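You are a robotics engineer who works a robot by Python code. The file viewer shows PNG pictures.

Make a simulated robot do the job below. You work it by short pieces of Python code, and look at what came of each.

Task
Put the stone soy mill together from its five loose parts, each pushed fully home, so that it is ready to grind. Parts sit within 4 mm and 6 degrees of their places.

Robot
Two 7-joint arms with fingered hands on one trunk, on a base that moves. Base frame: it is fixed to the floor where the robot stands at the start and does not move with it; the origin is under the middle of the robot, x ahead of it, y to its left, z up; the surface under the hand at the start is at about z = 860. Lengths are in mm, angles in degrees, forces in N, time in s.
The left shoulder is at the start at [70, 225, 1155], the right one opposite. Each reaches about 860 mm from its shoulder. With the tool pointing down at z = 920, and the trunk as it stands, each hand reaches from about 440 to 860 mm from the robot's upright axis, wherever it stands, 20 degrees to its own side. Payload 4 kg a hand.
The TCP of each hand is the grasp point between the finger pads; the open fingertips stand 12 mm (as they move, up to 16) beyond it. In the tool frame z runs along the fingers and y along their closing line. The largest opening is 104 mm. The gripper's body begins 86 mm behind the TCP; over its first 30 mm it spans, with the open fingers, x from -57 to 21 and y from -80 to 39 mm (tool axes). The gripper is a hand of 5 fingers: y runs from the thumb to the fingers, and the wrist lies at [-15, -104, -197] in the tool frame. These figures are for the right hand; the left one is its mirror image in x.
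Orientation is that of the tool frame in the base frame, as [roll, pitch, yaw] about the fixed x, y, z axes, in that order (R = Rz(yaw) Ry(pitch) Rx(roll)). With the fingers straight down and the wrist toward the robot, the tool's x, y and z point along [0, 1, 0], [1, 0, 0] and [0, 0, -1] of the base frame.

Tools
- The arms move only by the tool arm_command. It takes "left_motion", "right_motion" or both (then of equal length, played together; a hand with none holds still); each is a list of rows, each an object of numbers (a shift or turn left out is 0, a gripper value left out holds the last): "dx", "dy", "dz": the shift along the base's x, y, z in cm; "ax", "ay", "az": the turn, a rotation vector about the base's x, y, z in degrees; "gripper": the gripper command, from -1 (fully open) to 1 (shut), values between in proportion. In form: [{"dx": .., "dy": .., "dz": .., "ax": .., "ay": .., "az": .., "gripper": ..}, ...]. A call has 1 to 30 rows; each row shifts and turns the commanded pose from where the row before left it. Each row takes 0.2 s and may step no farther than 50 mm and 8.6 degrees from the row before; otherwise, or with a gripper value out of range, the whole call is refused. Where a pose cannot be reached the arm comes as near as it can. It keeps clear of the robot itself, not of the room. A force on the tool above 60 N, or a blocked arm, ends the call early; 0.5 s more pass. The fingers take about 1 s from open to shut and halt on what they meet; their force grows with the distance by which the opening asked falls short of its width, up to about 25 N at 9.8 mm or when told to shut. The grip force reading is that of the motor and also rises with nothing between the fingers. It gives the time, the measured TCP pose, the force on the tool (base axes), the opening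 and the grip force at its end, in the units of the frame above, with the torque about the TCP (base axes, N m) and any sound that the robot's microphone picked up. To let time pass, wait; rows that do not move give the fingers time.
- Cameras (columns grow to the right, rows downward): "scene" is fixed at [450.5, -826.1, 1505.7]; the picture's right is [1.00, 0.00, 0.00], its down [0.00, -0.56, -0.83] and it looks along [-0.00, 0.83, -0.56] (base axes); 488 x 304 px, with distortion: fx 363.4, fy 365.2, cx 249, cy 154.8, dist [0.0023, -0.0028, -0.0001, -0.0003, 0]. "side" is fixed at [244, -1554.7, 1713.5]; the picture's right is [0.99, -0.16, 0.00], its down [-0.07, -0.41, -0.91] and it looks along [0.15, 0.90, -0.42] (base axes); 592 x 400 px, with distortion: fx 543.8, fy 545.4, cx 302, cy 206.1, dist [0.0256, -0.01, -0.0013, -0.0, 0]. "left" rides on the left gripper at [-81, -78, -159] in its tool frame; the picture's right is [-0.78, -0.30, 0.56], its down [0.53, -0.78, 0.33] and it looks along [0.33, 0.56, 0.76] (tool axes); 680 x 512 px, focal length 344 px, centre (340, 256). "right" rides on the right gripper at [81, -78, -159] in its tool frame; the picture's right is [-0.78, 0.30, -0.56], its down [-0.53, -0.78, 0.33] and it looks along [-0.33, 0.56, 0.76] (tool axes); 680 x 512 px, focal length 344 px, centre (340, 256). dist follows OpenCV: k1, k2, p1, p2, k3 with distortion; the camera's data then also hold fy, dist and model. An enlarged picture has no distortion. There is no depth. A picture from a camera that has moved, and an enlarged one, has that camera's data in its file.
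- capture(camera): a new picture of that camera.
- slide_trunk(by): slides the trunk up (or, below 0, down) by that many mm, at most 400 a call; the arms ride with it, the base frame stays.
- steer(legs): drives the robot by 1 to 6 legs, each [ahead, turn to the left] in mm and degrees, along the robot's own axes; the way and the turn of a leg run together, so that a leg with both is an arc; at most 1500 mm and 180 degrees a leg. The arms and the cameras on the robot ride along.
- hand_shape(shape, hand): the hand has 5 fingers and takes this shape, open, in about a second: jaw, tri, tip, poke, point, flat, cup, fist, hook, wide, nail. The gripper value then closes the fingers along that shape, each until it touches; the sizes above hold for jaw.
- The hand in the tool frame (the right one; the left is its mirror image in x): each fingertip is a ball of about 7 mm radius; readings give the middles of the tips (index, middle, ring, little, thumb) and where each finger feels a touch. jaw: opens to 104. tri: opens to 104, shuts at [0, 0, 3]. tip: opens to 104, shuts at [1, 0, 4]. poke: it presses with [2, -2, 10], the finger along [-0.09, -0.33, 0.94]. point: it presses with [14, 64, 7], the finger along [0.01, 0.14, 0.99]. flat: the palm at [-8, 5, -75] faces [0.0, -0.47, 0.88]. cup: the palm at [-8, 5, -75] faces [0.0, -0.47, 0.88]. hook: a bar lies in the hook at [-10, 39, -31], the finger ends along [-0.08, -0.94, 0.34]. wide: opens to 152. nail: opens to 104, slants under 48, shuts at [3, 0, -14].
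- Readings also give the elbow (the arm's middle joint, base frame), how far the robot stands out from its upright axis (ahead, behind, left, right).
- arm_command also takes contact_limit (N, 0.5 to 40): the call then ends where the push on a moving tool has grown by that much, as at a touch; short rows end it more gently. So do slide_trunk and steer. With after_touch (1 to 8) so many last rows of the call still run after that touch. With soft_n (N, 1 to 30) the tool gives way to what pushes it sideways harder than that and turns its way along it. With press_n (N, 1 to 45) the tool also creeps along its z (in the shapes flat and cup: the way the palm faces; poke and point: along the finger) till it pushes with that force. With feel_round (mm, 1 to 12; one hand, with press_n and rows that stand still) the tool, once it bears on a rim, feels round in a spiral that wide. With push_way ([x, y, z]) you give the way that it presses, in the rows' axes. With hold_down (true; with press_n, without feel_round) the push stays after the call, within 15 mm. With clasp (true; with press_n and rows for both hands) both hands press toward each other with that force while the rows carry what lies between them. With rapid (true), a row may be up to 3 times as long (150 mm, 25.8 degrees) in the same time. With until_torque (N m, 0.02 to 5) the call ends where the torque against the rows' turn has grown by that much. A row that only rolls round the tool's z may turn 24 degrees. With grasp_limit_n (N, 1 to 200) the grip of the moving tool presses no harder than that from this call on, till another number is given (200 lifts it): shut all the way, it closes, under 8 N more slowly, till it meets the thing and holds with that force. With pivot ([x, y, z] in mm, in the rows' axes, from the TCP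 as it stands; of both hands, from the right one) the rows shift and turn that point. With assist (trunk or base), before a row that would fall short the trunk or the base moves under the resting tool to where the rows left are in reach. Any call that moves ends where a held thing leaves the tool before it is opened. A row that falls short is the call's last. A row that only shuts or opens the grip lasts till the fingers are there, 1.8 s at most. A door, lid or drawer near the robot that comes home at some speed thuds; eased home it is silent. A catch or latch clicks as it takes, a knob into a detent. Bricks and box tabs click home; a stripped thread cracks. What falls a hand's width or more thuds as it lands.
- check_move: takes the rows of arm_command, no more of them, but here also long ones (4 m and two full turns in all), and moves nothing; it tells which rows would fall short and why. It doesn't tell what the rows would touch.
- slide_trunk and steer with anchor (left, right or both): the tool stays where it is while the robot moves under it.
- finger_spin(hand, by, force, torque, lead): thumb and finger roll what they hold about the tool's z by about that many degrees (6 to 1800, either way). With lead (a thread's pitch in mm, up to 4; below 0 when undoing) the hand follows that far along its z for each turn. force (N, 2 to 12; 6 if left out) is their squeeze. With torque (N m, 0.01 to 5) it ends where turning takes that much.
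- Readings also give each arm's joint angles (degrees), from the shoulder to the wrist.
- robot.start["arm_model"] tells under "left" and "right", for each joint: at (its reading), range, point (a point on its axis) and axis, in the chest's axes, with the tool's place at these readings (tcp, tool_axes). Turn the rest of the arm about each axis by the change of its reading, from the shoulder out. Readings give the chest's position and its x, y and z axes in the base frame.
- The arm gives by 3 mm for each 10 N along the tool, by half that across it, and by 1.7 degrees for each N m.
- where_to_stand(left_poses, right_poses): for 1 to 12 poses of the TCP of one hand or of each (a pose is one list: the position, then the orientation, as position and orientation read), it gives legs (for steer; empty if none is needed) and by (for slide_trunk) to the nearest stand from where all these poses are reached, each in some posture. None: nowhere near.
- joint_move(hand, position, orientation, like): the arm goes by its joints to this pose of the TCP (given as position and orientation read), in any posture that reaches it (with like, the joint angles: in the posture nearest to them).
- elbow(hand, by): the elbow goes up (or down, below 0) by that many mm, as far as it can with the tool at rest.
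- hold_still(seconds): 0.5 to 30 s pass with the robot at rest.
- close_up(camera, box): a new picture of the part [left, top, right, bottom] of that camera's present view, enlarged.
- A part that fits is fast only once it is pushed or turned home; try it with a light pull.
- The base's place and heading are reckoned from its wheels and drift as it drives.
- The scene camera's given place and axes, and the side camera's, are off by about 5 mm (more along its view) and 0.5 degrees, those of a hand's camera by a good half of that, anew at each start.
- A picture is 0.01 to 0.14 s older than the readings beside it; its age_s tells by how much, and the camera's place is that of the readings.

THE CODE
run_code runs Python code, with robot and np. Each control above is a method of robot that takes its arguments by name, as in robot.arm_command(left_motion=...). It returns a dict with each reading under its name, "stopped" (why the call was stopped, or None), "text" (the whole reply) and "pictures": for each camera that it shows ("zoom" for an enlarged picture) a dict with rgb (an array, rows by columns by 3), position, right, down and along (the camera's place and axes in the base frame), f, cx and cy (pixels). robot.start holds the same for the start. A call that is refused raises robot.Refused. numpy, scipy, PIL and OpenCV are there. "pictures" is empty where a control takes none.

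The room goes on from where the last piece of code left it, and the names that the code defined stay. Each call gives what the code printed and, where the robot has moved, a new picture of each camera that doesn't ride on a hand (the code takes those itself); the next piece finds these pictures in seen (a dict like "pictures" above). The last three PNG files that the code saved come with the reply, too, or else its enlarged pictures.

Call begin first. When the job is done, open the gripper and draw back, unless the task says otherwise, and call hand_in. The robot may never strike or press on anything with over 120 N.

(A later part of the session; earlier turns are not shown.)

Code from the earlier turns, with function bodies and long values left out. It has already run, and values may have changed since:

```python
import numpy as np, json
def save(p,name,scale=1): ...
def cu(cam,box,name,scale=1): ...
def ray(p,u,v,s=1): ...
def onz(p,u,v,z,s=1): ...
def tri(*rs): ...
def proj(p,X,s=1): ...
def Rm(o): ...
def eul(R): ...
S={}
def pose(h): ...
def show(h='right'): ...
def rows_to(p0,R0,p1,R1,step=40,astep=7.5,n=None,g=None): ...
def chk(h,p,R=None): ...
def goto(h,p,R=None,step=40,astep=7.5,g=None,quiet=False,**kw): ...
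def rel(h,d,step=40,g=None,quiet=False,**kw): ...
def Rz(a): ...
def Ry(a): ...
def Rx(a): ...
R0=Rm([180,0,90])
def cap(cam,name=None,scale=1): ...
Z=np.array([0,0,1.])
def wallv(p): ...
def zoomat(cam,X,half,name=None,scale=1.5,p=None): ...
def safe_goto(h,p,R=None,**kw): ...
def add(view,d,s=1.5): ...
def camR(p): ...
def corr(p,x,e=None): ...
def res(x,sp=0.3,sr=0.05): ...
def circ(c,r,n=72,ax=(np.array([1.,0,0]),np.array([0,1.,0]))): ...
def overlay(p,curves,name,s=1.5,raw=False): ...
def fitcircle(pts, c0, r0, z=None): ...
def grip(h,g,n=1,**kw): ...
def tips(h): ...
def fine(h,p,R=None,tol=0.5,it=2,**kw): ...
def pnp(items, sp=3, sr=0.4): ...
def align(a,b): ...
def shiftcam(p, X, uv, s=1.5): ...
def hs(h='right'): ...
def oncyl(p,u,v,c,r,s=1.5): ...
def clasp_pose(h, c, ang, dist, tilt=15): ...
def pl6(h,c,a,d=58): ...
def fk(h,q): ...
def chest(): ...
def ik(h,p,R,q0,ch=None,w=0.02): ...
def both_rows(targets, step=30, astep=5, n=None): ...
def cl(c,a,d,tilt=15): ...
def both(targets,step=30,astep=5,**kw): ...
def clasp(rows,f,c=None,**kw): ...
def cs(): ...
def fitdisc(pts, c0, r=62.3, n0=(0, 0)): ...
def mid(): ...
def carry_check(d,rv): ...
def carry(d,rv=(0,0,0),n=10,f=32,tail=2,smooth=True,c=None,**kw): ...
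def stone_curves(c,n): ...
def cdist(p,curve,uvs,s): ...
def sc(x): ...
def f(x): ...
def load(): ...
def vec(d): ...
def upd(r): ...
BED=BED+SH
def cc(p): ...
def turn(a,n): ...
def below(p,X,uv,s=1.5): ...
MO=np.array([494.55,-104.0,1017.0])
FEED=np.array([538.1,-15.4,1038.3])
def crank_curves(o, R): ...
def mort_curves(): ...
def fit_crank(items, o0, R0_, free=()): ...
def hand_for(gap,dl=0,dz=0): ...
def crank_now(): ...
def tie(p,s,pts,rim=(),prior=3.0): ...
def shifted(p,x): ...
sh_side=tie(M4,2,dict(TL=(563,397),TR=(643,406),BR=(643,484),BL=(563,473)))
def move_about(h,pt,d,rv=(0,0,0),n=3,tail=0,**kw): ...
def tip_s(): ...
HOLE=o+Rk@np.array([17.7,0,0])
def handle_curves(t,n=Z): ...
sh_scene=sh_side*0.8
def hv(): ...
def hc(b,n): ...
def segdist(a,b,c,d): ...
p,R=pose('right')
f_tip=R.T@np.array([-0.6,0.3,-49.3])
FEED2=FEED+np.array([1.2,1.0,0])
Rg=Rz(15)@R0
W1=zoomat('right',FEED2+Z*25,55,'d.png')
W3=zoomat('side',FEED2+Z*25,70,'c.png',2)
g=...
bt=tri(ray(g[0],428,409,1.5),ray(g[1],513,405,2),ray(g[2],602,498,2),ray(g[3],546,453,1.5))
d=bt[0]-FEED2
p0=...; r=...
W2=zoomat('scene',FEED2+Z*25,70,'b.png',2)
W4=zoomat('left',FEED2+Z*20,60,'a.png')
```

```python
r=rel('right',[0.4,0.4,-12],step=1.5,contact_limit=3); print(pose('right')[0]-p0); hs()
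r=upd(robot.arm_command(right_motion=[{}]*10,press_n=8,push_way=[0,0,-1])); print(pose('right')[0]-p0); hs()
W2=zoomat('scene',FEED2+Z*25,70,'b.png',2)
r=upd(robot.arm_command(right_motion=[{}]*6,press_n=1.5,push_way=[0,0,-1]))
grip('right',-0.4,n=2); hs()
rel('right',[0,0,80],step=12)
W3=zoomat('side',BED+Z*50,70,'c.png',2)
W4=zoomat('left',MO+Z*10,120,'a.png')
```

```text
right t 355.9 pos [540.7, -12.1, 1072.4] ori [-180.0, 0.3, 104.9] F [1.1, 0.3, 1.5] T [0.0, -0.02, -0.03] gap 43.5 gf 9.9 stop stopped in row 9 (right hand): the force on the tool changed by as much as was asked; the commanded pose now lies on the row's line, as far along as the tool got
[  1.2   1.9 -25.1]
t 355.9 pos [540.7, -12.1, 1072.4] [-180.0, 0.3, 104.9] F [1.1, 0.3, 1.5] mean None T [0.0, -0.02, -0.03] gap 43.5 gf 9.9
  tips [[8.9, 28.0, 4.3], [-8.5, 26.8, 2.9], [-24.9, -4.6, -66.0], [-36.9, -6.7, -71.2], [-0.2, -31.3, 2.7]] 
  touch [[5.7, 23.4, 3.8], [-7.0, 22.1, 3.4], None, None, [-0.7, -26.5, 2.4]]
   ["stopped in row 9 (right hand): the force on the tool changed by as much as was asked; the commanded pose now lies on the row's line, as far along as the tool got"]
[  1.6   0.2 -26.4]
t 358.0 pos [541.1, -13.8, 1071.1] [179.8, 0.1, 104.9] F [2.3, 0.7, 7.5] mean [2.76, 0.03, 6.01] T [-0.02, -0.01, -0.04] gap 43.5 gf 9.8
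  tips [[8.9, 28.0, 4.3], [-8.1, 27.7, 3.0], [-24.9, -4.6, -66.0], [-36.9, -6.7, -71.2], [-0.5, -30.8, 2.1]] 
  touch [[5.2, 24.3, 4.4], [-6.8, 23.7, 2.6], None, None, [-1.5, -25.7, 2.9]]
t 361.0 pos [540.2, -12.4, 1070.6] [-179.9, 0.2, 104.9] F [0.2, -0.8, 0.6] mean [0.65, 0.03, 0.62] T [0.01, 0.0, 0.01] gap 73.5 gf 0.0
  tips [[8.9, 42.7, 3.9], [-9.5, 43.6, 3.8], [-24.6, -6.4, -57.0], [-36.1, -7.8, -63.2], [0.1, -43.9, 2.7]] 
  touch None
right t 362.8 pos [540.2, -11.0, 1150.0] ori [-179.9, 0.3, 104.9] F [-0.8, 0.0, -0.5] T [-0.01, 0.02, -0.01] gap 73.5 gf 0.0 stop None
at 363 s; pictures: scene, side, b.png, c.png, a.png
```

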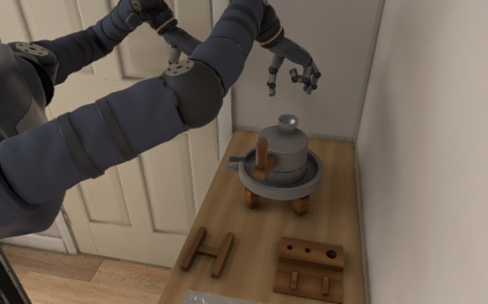

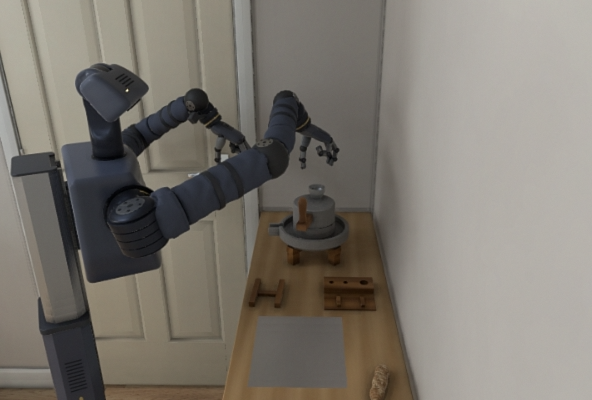

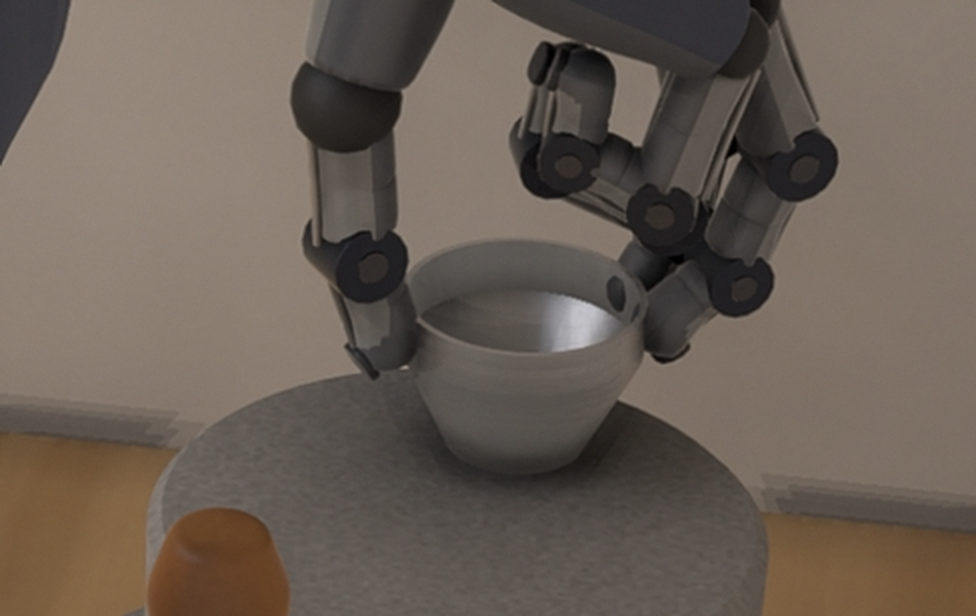

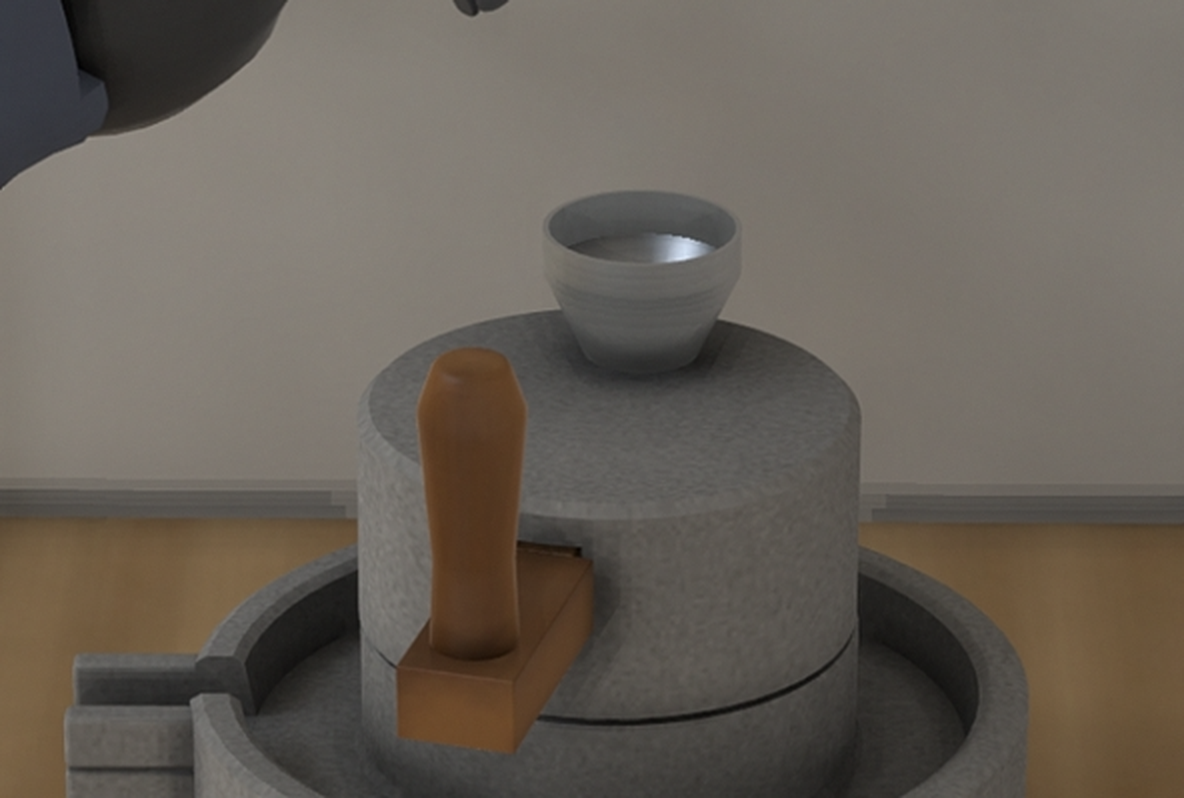

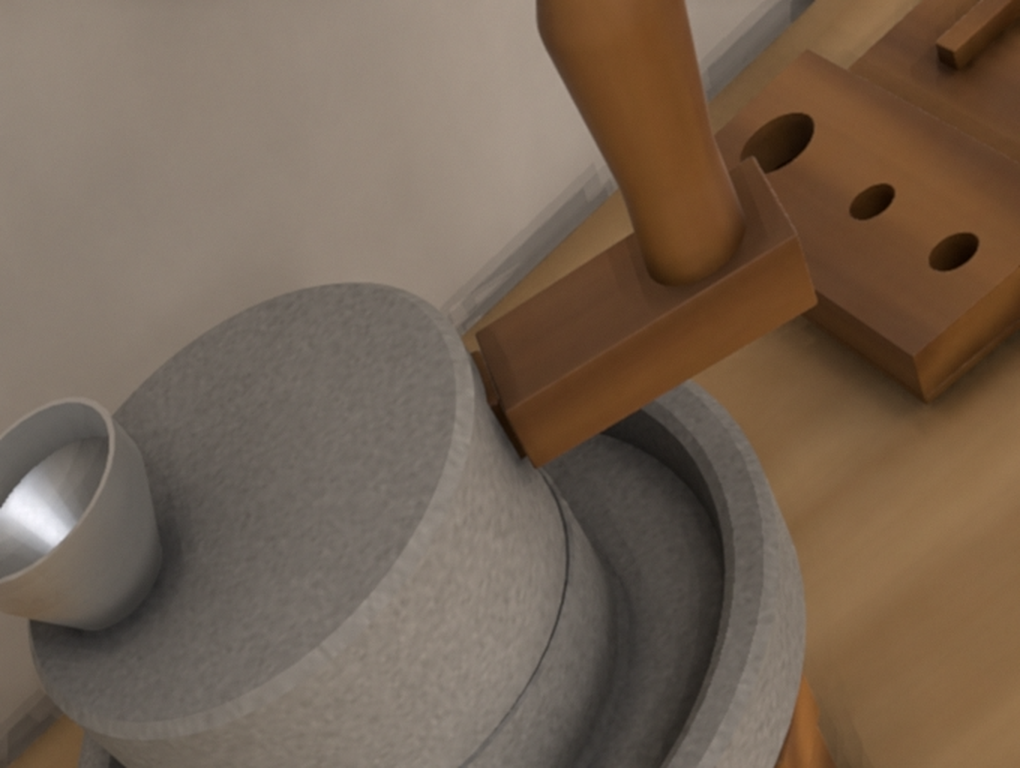

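```python
safe_goto('right',[560,-120,1170],Rz(0)@R0,step=25)
safe_goto('right',[530,-220,1160],Rz(-26)@R0,step=20,astep=6)
X1=zoomat('right',MO+Z*10,45,'a.png'); print(X1['position'])
X2=zoomat('right',MO+Z*10,130,'b.png')
X3=zoomat('left',MO,40,'c.png')
```

```text
right t 364.3 pos [561.3, -121.5, 1170.9] ori [179.8, 0.0, 89.8] F [0.3, 0.0, 0.5] T [-0.01, -0.04, 0.0] gap 73.5 gf 0.1 stop None
  elbow [385.8, -431.9, 1308.8] joints [108.1, 9.5, -88.4, 72.6, 69.1, -92.1, 77.1]
right t 366.0 pos [529.2, -219.4, 1160.9] ori [-180.0, -0.1, 64.0] F [0.4, 0.3, 0.3] T [0.03, 0.01, -0.01] gap 73.5 gf 0.0 stop None
  elbow [379.9, -495.6, 1340.4] joints [114.5, 19.5, -96.6, 88.7, 77.4, -104.0, 105.4]
[ 493.9 -113.2 1320.7]
at 366 s; pictures: scene, side, a.png, b.png, c.png
```

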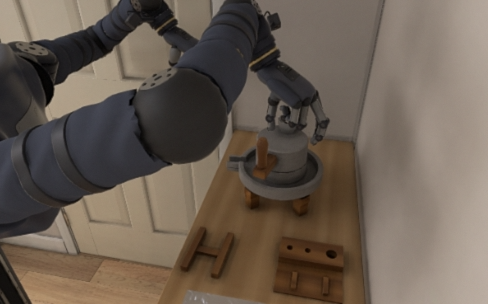

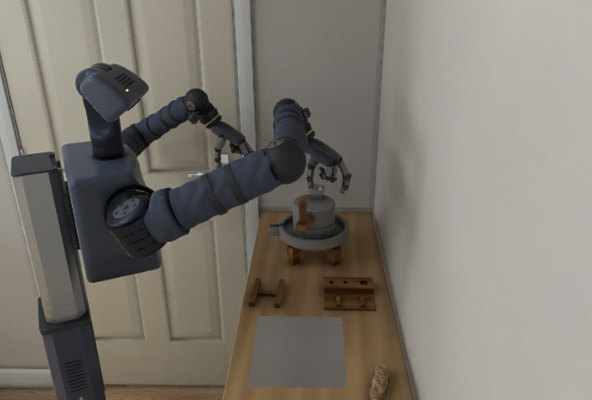

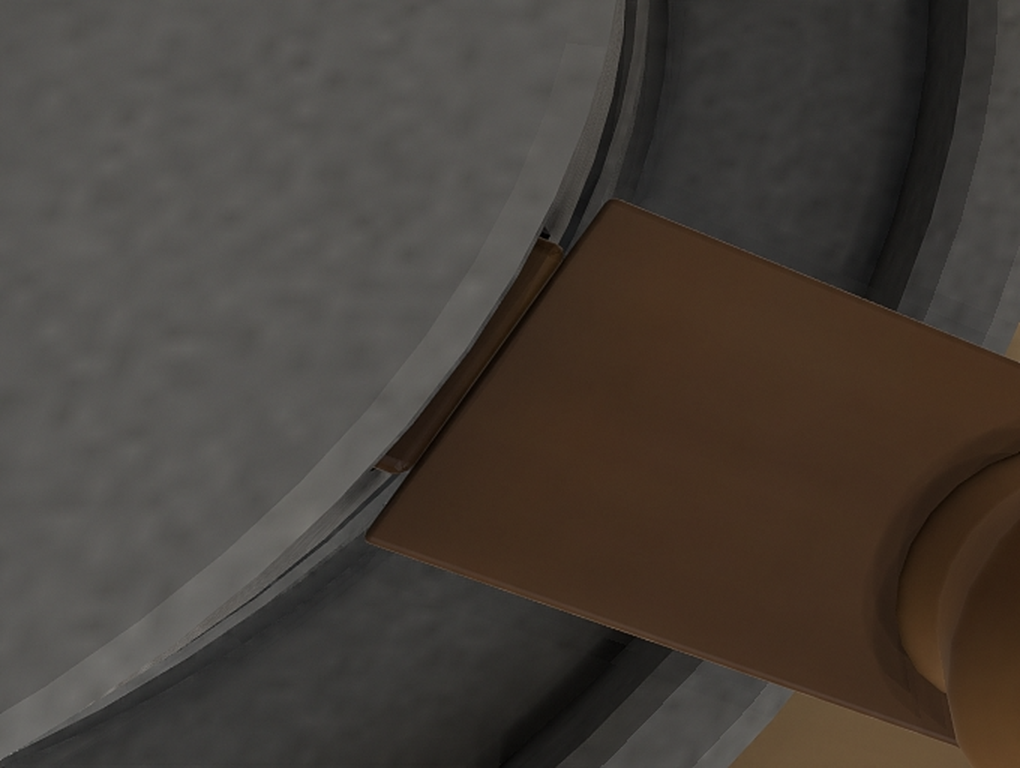

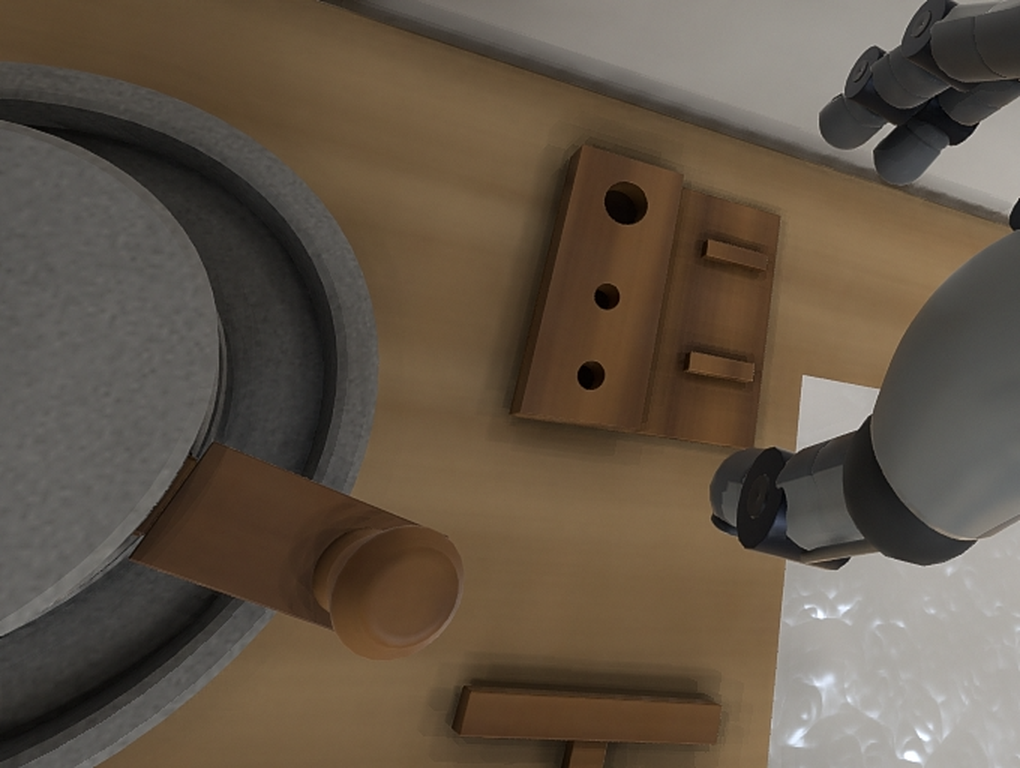

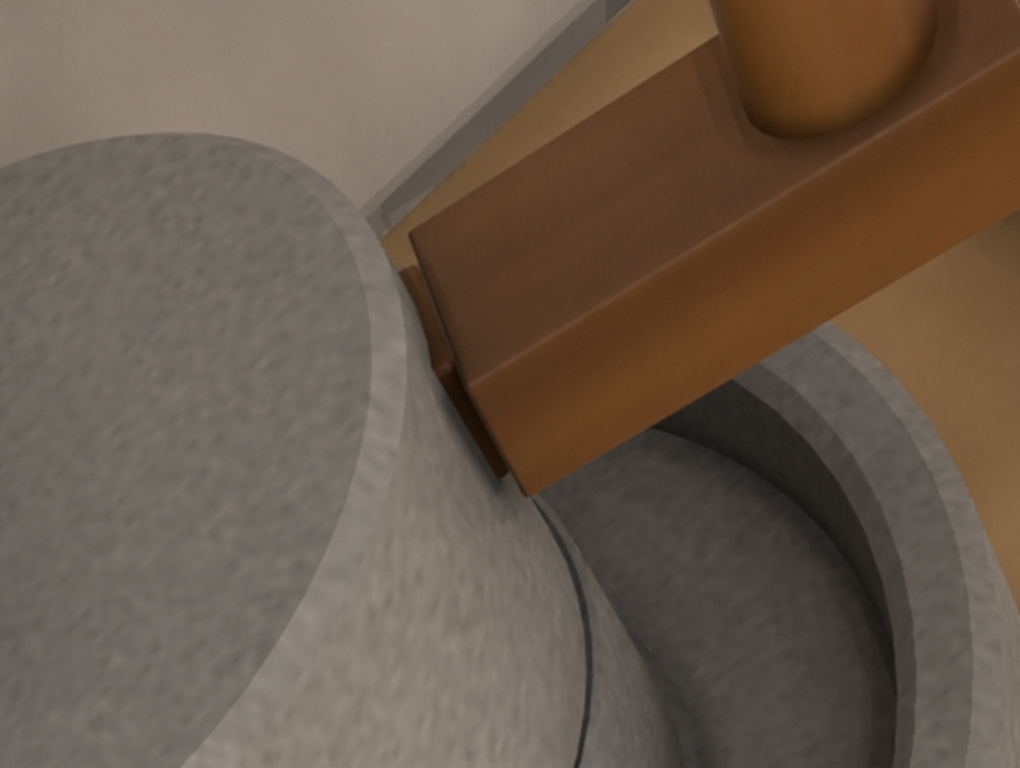

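```python
r = robot.hold_still(seconds=0.5)
print(r['text'])
```

```text
time_s: 366.5
left_position: [288.4, 68.4, 1130.5]
left_orientation: [179.8, -0.1, 75.1]
left_contact_force: [-0.8, 0.8, -0.1]
left_mean force: [-0.27, -0.11, 0.01]
left_ft_torque: [-0.01, -0.01, 0.02]
left_finger_gap: 73.4
left_finger_force: 0.1
left_shape: tri
left_fingertips: [[-8.9, 43.5, 4.1], [9.7, 43.1, 3.9], [25.6, -6.6, -56.5], [35.8, -8.0, -61.5], [-0.1, -44.2, 3.5]]
left_joint angles: [64.5, 70.5, -34.5, 128.6, 88.1, -85.5, 23.0]
left_elbow: [-23.0, 270.6, 1172.7]
right_position: [528.9, -219.4, 1161.1]
right_orientation: [-180.0, 0.0, 64.0]
right_contact_force: [0.3, 0.5, 0.5]
right_mean force: [-0.26, 0.08, 0.18]
right_ft_torque: [-0.03, -0.01, -0.02]
right_finger_gap: 73.5
right_finger_force: 0.0
right_shape: tri
right_fingertips: [[8.9, 42.7, 3.9], [-9.5, 43.6, 3.8], [-25.1, -7.0, -54.2], [-35.8, -7.9, -61.0], [0.1, -43.9, 2.7]]
right_joint angles: [114.4, 19.4, -96.6, 88.7, 77.4, -104.0, 105.3]
right_elbow: [380.6, -492.3, 1337.9]
trunk travel left (down, up): [-703.0, 237.0]
robot x, y, heading: [-52.1, -292.9, 16.1]
stands out: [635.0, 270.0, 610.0, 382.0]
chest position: [-52.7, -290.1, 1208.2]
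chest axes: [[0.9605, 0.2784, -0.0003], [-0.2784, 0.9605, -0.0001], [0.0002, 0.0002, 1.0]]
stops so far: 2
at 367 s; pictures: scene, side
```

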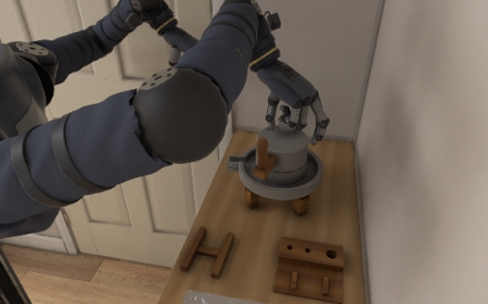

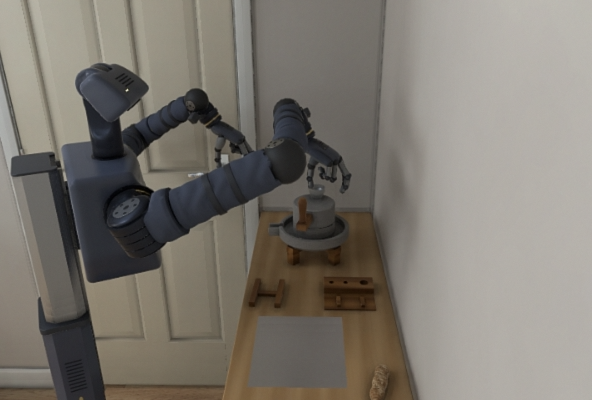

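```python
safe_goto('right',[430,-360,1200],Rz(10)@R0)
grip('right',-1,n=3); grip('left',-1,n=3)
show('right'); show('left')
C=np.array([505,-70,1010.])
print(BED,MO,FEED2,HOLE,Z)
z1=zoomat('scene',C,150,'fin_scene.png',2.0)
z2=zoomat('side',C,150,'fin_side.png',1.6)
p=cap('right','fin_right.png',1.3)
```

```text
right t 368.7 pos [429.6, -360.0, 1197.1] ori [-179.9, -0.3, 99.9] F [0.5, -0.1, 0.4] T [-0.06, -0.01, 0.0] gap 73.5 gf 0.0 stop None
  elbow [312.0, -693.7, 1317.9] joints [121.9, 56.6, -86.6, 126.2, 86.0, -94.3, 74.6]
right t 376.4 pos [429.9, -360.8, 1196.8] ori [-179.9, -0.3, 99.9] F [-0.4, -0.6, -0.1] T [0.01, 0.02, -0.01] gap 101.7 gf 0.0 stop None
left t 376.4 pos [288.3, 68.3, 1130.6] ori [179.8, -0.1, 75.1] F [-0.1, 0.1, 0.0] T [0.02, 0.02, 0.02] gap 95.8 gf 0.1 stop None
[523.3 -47.9 978.6] [ 494.55 -104.   1017.  ] [ 539.3  -14.4 1038.3] [ 472.96 -149.52 1024.7 ] [0. 0. 1.]
at 378 s; pictures: scene, side, fin_scene.png, fin_side.png, fin_right.png
```

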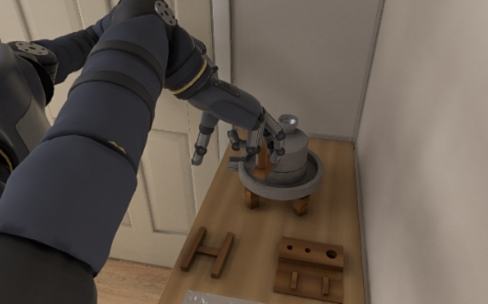

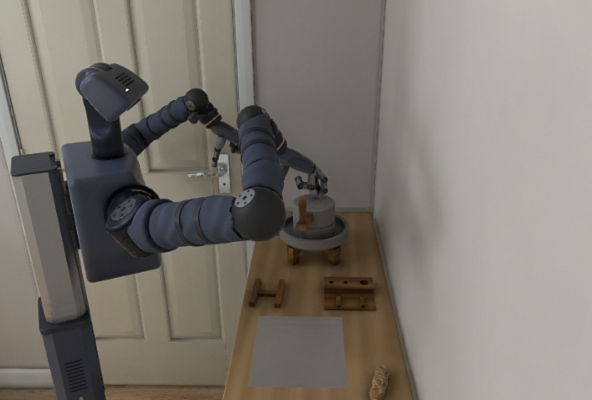

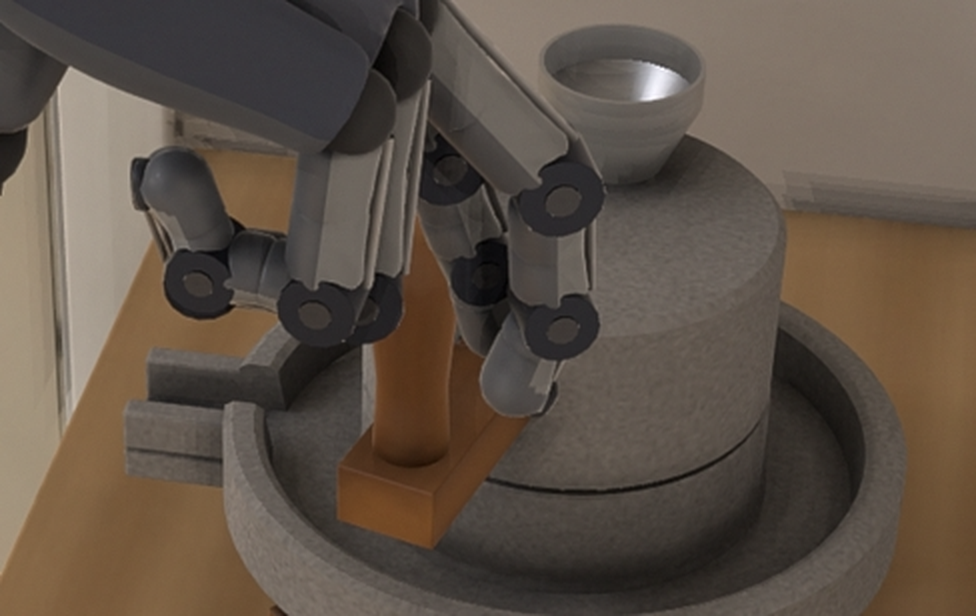

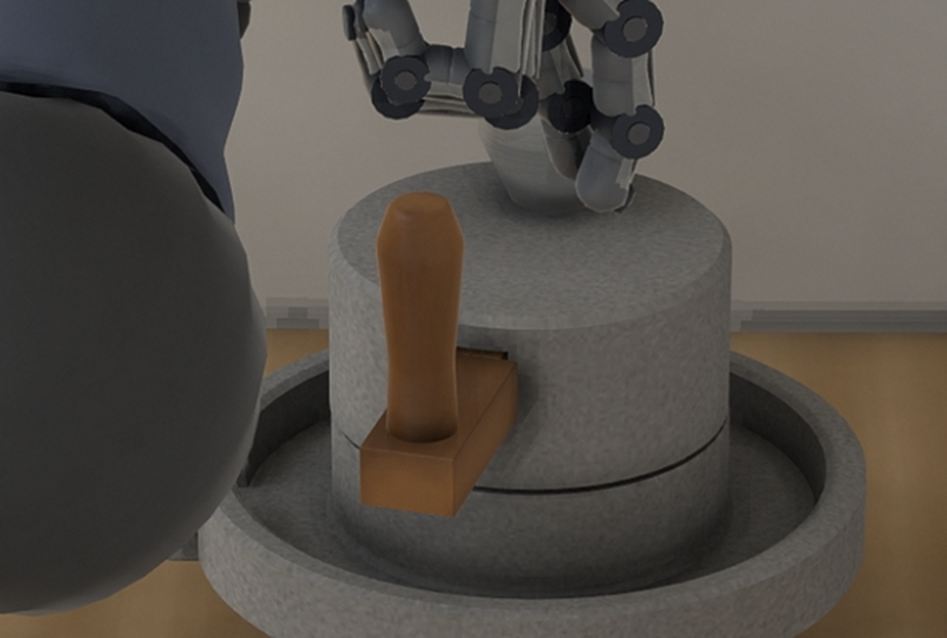

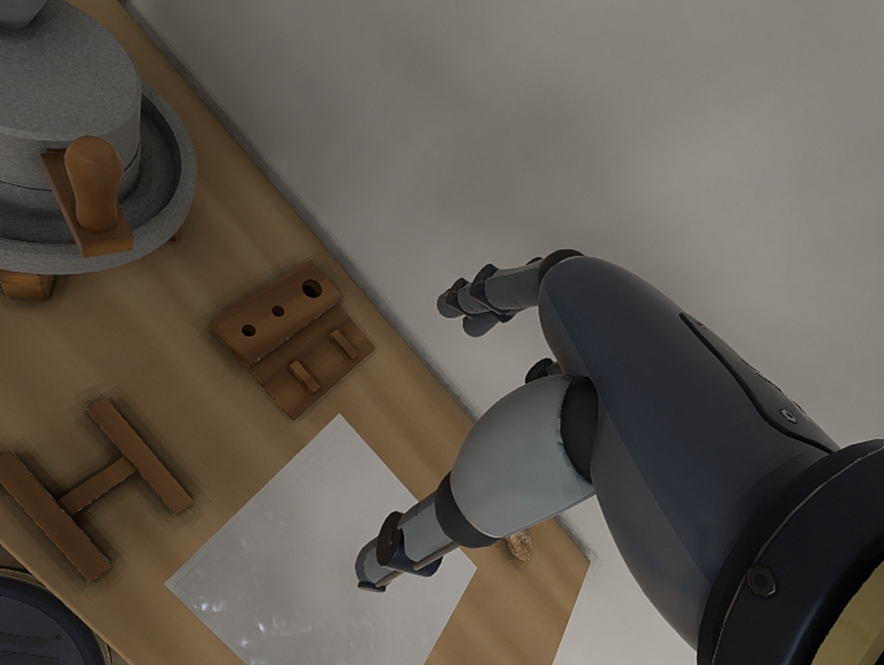

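```python
z=zoomat('right',np.array([485,-125,1025.]),70,'fin_r2.png',1.4)
r=upd(robot.steer(legs=[[-110,0]]))
print(r['text'])
z1=zoomat('scene',np.array([505,-70,1010.]),150,'fin_scene.png',2.0)
z2=zoomat('side',np.array([505,-70,1020.]),150,'fin_side.png',1.6)
```

```text
time_s: 382.6
left_position: [184.1, 38.0, 1131.0]
left_orientation: [179.8, -0.1, 75.0]
left_contact_force: [-0.6, -0.4, 0.7]
left_ft_torque: [0.0, -0.01, -0.02]
left_finger_gap: 95.8
left_finger_force: 0.0
left_shape: tri
left_fingertips: [[-8.8, 58.8, 2.9], [8.6, 58.8, 3.8], [25.6, -6.6, -56.5], [35.8, -8.0, -61.5], [-0.1, -59.0, 1.1]]
left_joint angles: [64.4, 70.6, -34.6, 128.6, 88.1, -85.3, 23.0]
left_elbow: [-125.1, 240.3, 1172.3]
right_position: [323.5, -391.7, 1199.4]
right_orientation: [180.0, -0.3, 99.9]
right_contact_force: [-0.6, 0.4, 0.7]
right_ft_torque: [0.0, -0.02, 0.0]
right_finger_gap: 101.7
right_finger_force: 0.0
right_shape: tri
right_fingertips: [[8.6, 58.5, 3.2], [-9.1, 59.2, 4.0], [-25.1, -7.0, -54.2], [-35.8, -7.9, -61.0], [0.4, -60.5, 2.5]]
right_joint angles: [121.8, 56.4, -86.6, 126.1, 86.0, -94.3, 74.8]
right_elbow: [208.9, -724.8, 1317.1]
trunk travel left (down, up): [-704.0, 236.0]
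robot x, y, heading: [-157.4, -317.9, 16.4]
stands out: [517.0, 270.0, 610.0, 553.0]
chest position: [-157.7, -320.4, 1208.5]
chest axes: [[0.9607, 0.2776, 0.0015], [-0.2776, 0.9607, 0.0], [-0.0015, -0.0004, 1.0]]
stops so far: 2
at 384 s; pictures: scene, side, fin_r2.png, fin_scene.png, fin_side.png
```

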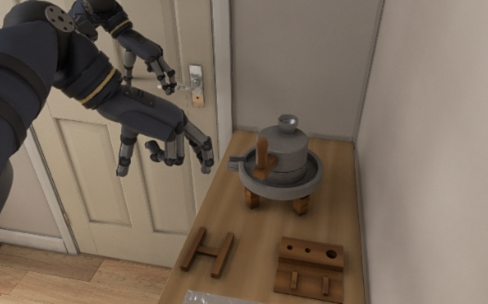

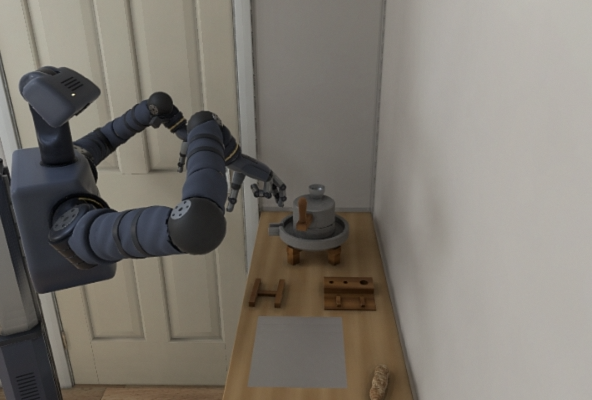

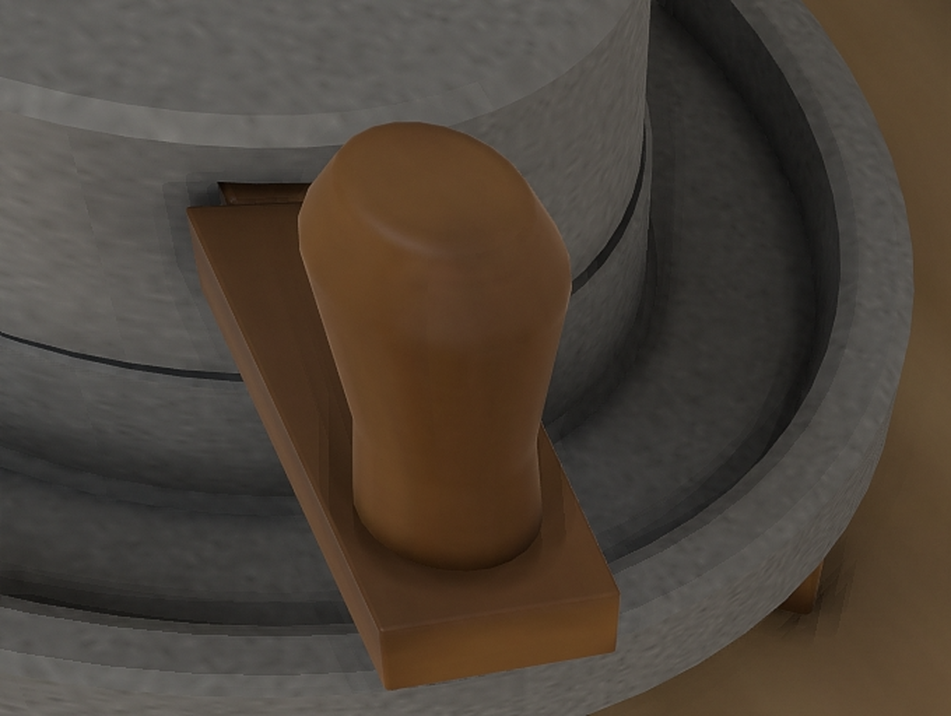

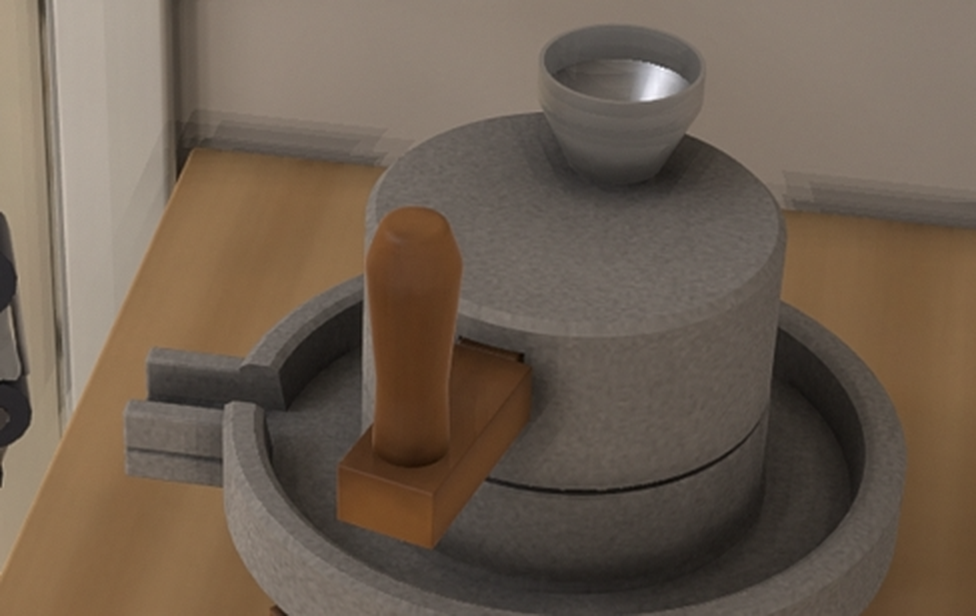

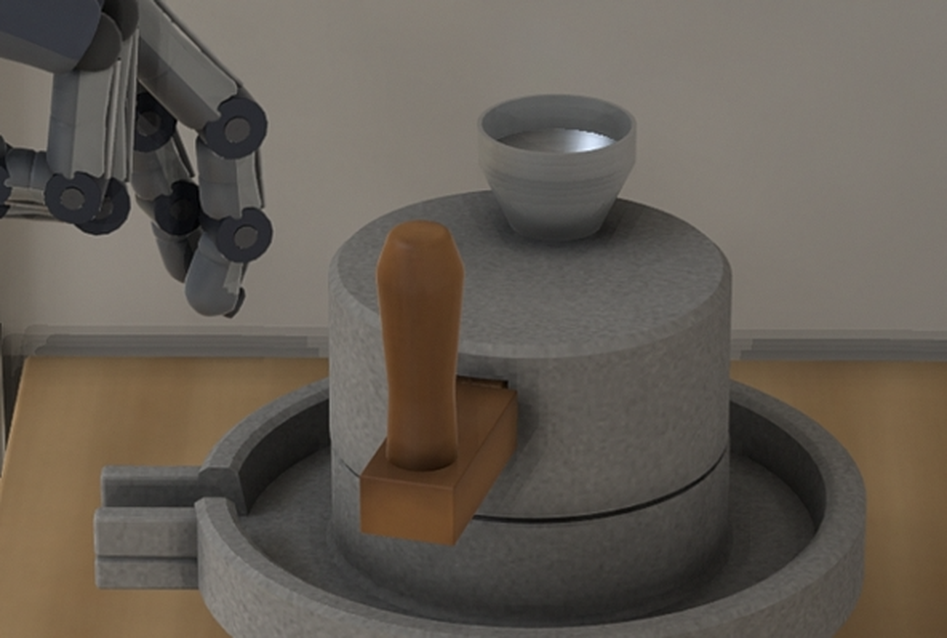

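```python
from PIL import Image
def crop(zz,c,sc,name,h=45,k=9):
    u,v=c[0]/sc,c[1]/sc
    im=Image.fromarray(zz['rgb']).crop((int(u-h),int(v-h*0.6),int(u+h),int(v+h*0.6)))
    a=np.clip(np.asarray(im).astype(float)*1.8,0,255).astype(np.uint8)
    Image.fromarray(a).resize((im.width*k,im.height*k),Image.BICUBIC).save(name)
    print(name,'origin',int(u-h),int(v-h*0.6),'k',k)
crop(z,(235,200),1.4,'c1.png'); crop(z1,(505,358),2.0,'c2.png'); crop(z2,(490,388),1.6,'c3.png')
ax=np.array([-np.cos(np.radians(63.7)),-np.sin(np.radians(63.7)),0]); lat=np.cross(Z,ax)
P=np.array([494.55,-104,1025.])
for nm,zz in (('right',z),('scene',z1),('side',z2)):
    b=proj(zz,np.atleast_2d(P))[0]
    print(nm,b.round(1),[ (proj(zz,np.atleast_2d(P+d))[0]-b).round(2) for d in (ax,lat,Z)])
```

```text
c1.png origin 122 115 k 9
c2.png origin 207 152 k 9
c3.png origin 261 215 k 9
right [232.5 160.3] [array([1.95, 4.18]), array([ 5.96, -0.29]), array([-0.4 , -3.08])]
scene [231.1 165.3] [array([-0.69,  0.84]), array([1.55, 0.42]), array([ 0.05, -1.41])]
side [286.7 219.6] [array([-0.57,  0.81]), array([1.92, 0.25]), array([ 0.01, -1.81])]
at 384 s; pictures: c1.png, c2.png, c3.png
```

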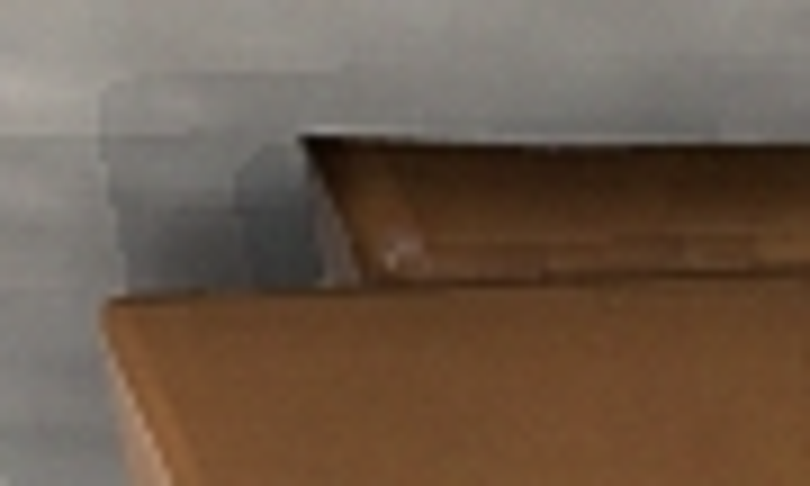

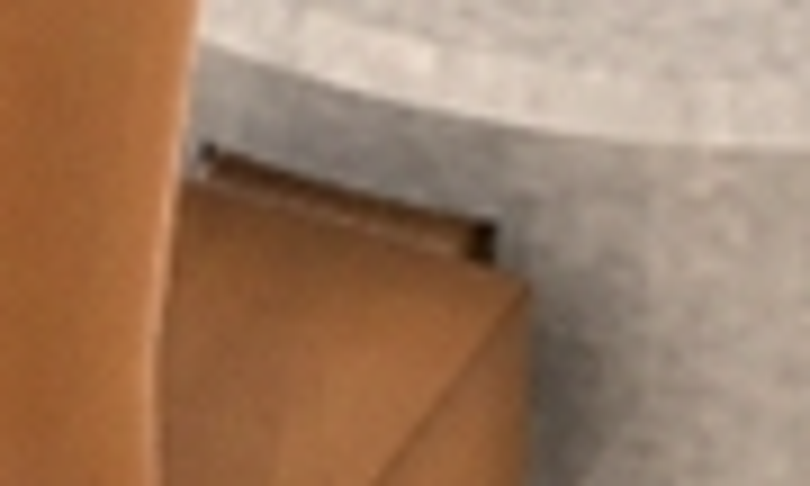

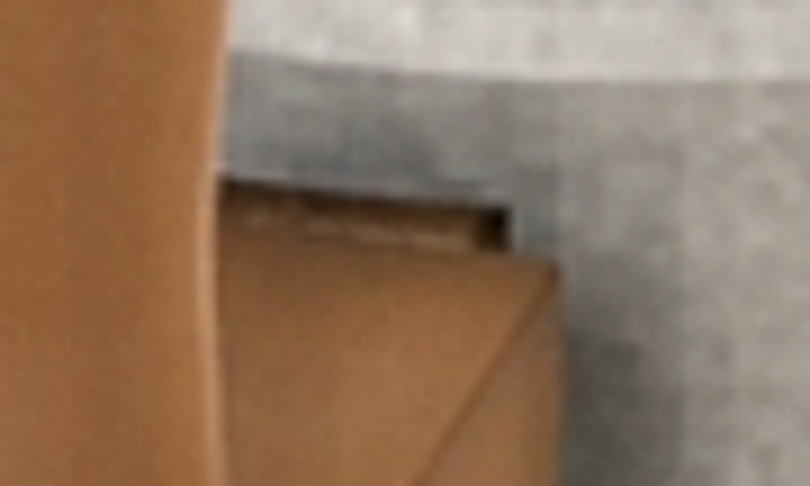

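```python
from scipy.spatial.transform import Rotation as Rot
def ray_(zz,uv):
    d=np.array(zz['along'])+np.array(zz['right'])*(uv[0]-zz['cx'])/zz['f']+np.array(zz['down'])*(uv[1]-zz['cy'])/zz['f']
    return np.array(zz['position'],float),d/np.linalg.norm(d)
def hitz(zz,uv,h):
    o,d=ray_(zz,uv); return o+d*(h-o[2])/d[2]
for uv in [(382,630),(618,590),(187,208)]:
    print(uv,hitz(z,np.array(uv)/1.4,1024.3).round(1))
HD=63.7
u_in=np.array([np.cos(np.radians(HD)),np.sin(np.radians(HD)),0]); latl=np.cross(Z,u_in)
def Rpush(tilt,hd=HD):
    return Rz(hd)@Rot.from_euler('y',-tilt,degrees=True).as_matrix()@R0
Rp=Rpush(50)
print(Rp.round(2), 'finger dir',(Rp@np.array([0.01,0.14,0.99])).round(2))
E=np.array([466,-163.5,1016.])
TIP=np.array([14,64,7.])
pre=E-u_in*70-Rp@TIP
print('pre',pre.round(0),'wrist',(pre+Rp@np.array([-15,-104,-197])).round(0),'cam',(pre+Rp@np.array([81,-78,-159])).round(0))
p0,Rr=pose('right')
rows=rows_to(p0,Rr,pre+Z*120,Rp)+rows_to(pre+Z*120,Rp,pre,Rp)+rows_to(pre,Rp,pre+u_in*80,Rp)
print(len(rows)); print(robot.check_move(right_motion=rows)['text'])
```

```text
(382, 630) [ 452.6 -155.6 1024.3]
(618, 590) [ 479.2 -168.  1024.3]
(187, 208) [ 483.2  -93.6 1024.3]
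[[-0.9   0.28  0.34]
 [ 0.44  0.58  0.69]
 [ 0.    0.77 -0.64]] finger dir [ 0.37  0.76 -0.53]
pre [ 427. -274.  971.] wrist [ 344. -476. 1018.] cam [ 278. -392. 1014.]
16
every row is in reach
right fingertips at the last pose, as now bent (base frame): [[473.0, -160.0, 1013.0], [490.0, -168.0, 1012.0], [465.0, -253.0, 999.0], [473.0, -264.0, 1003.0], [447.0, -234.0, 922.0]]
at 386 s; pictures: scene, side
```

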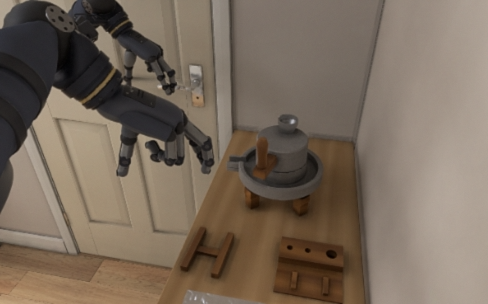

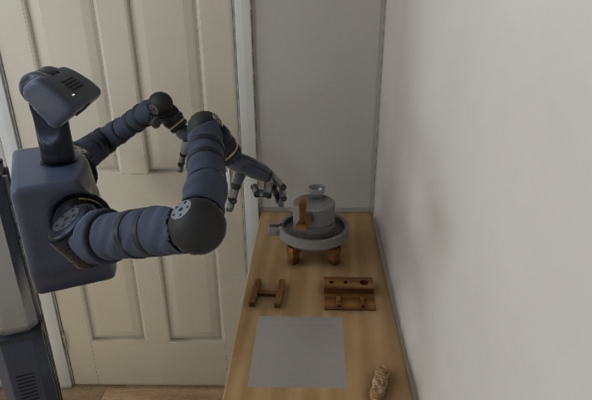

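```python
r=upd(robot.hand_shape(shape='point',hand='right')); hs('right')
safe_goto('right',pre+Z*110,Rp)
p0,Rr=pose('right')
print('tips',[(p0+Rr@np.array(t)).round(0) for t in S['right_fingertips']])
p=cap('right','a.png',1.3)
z2b=zoomat('side',np.array([440,-250,1020.]),260,'b.png',1.6)
```

```text
t 389.4 pos [325.6, -389.7, 1197.2] [180.0, -0.3, 99.8] F [0.5, -0.6, -1.2] mean None T [-0.01, -0.02, 0.02] gap 0.0 gf 0.0
  tips [[13.7, 63.5, -0.4], [-10.0, -8.4, -52.7], [-24.9, -8.9, -58.9], [-38.0, -10.0, -60.8], [19.4, 33.3, -27.3]] 
  touch None
right t 392.3 pos [426.0, -276.0, 1081.1] ori [130.0, -0.2, 154.0] F [0.7, -0.3, 0.8] T [-0.02, 0.0, -0.01] gap 0.0 gf 0.1 stop None
  elbow [199.4, -749.6, 1147.6] joints [65.3, 63.7, -75.1, 114.3, 8.1, -1.7, 69.2]
tips [array([ 431., -233., 1129.]), array([ 414., -323., 1112.]), array([ 425., -335., 1114.]), array([ 434., -344., 1116.]), array([ 410., -269., 1123.])]
at 393 s; pictures: scene, side, a.png, b.png
```

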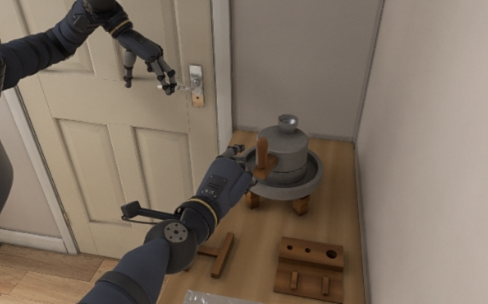

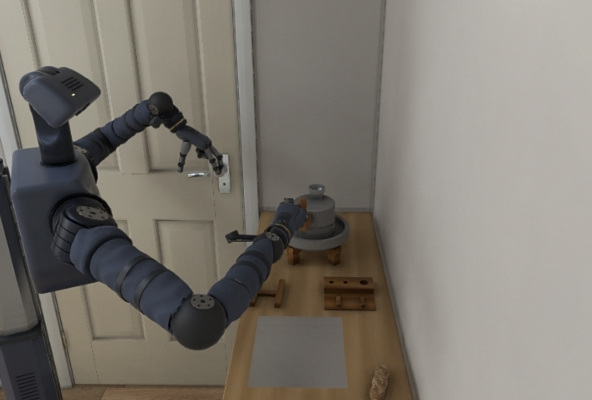

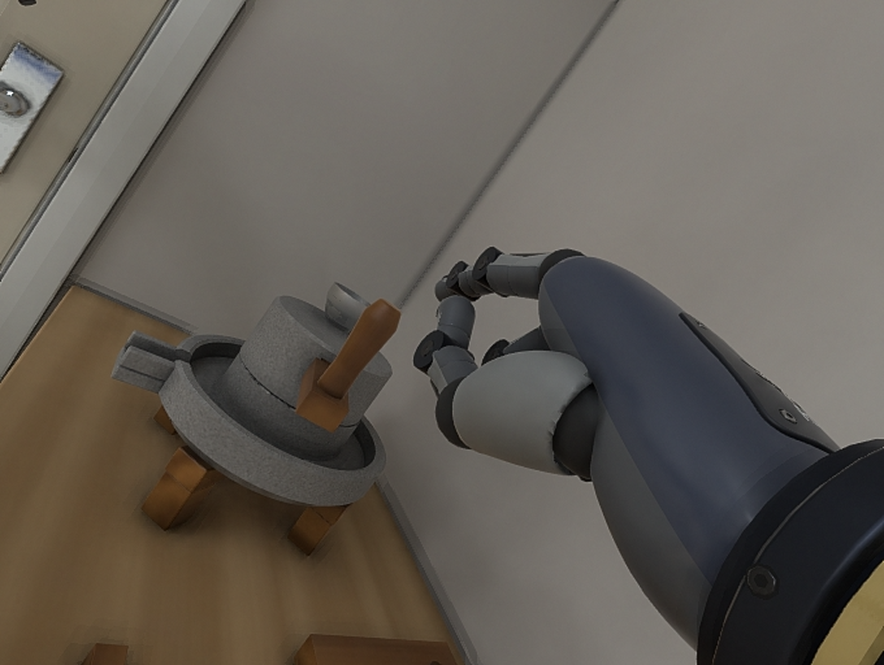

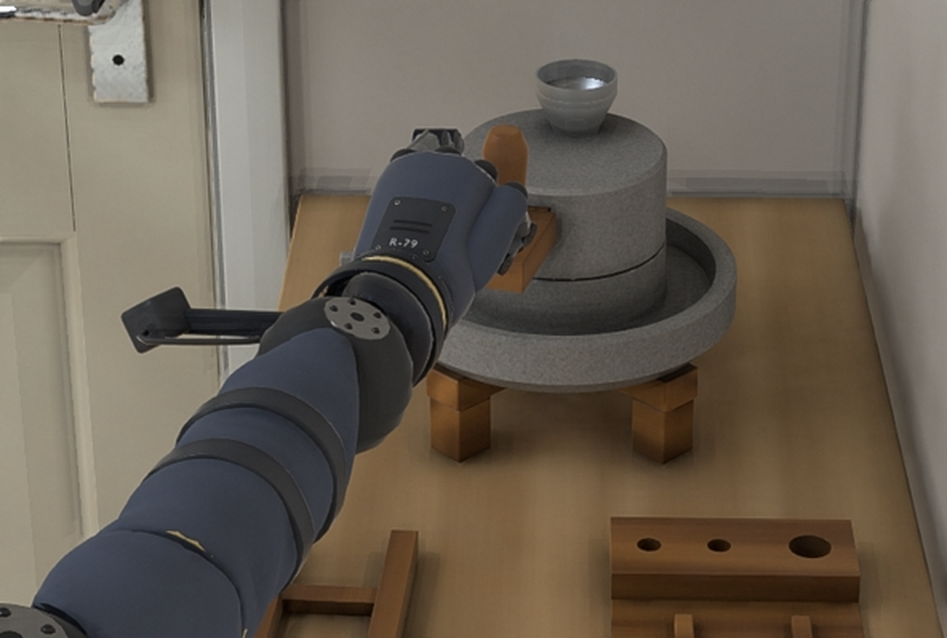

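```python
TIPC=np.array(S['right_fingertips'][0])   # middle of the index tip, tool frame
E=np.array([465.9,-161.8,1016.])
def tcp_for(tipc): return np.array(tipc,float)-Rp@TIPC
safe_goto('right',tcp_for(E-u_in*52),Rp,step=25)
p0,Rr=pose('right'); tipw=p0+Rr@np.array(S['right_fingertips'][0]); print('tip',tipw.round(1))
ref=zoomat('right',E+u_in*10,75,None)
import cv2
def mark(zz,pts,name,sc=1.4):
    im=cv2.resize(np.ascontiguousarray(zz['rgb']),None,fx=sc,fy=sc,interpolation=cv2.INTER_CUBIC)
    for X,c in pts:
        uv=proj(zz,np.atleast_2d(X))[0]*sc
        cv2.drawMarker(im,(int(round(uv[0])),int(round(uv[1]))),c,cv2.MARKER_CROSS,12,1)
    Image.fromarray(im).save(name)
mark(ref,[(E,(0,255,0)),(E+latl*14.7+Z*8.3,(255,255,0)),(E-latl*14.7+Z*8.3,(255,255,0)),(tipw,(255,0,0))],'a.png')
ref_scene=zoomat('scene',np.array([490,-120,1030.]),100,'b.png',2.0)
ref_side=zoomat('side',np.array([490,-120,1030.]),100,'c.png',1.6)
```

```text
right t 397.0 pos [439.1, -250.8, 968.3] ori [129.8, 0.3, 153.4] F [-0.6, -0.9, 0.6] T [-0.01, 0.01, -0.01] gap 0.0 gf 0.0 stop None
  elbow [183.6, -710.4, 1048.1] joints [40.7, 51.2, -59.9, 102.3, -0.3, 3.4, 59.5]
tip [ 444.  -207.9 1015.8]
at 399 s; pictures: scene, side, a.png, b.png, c.png
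```

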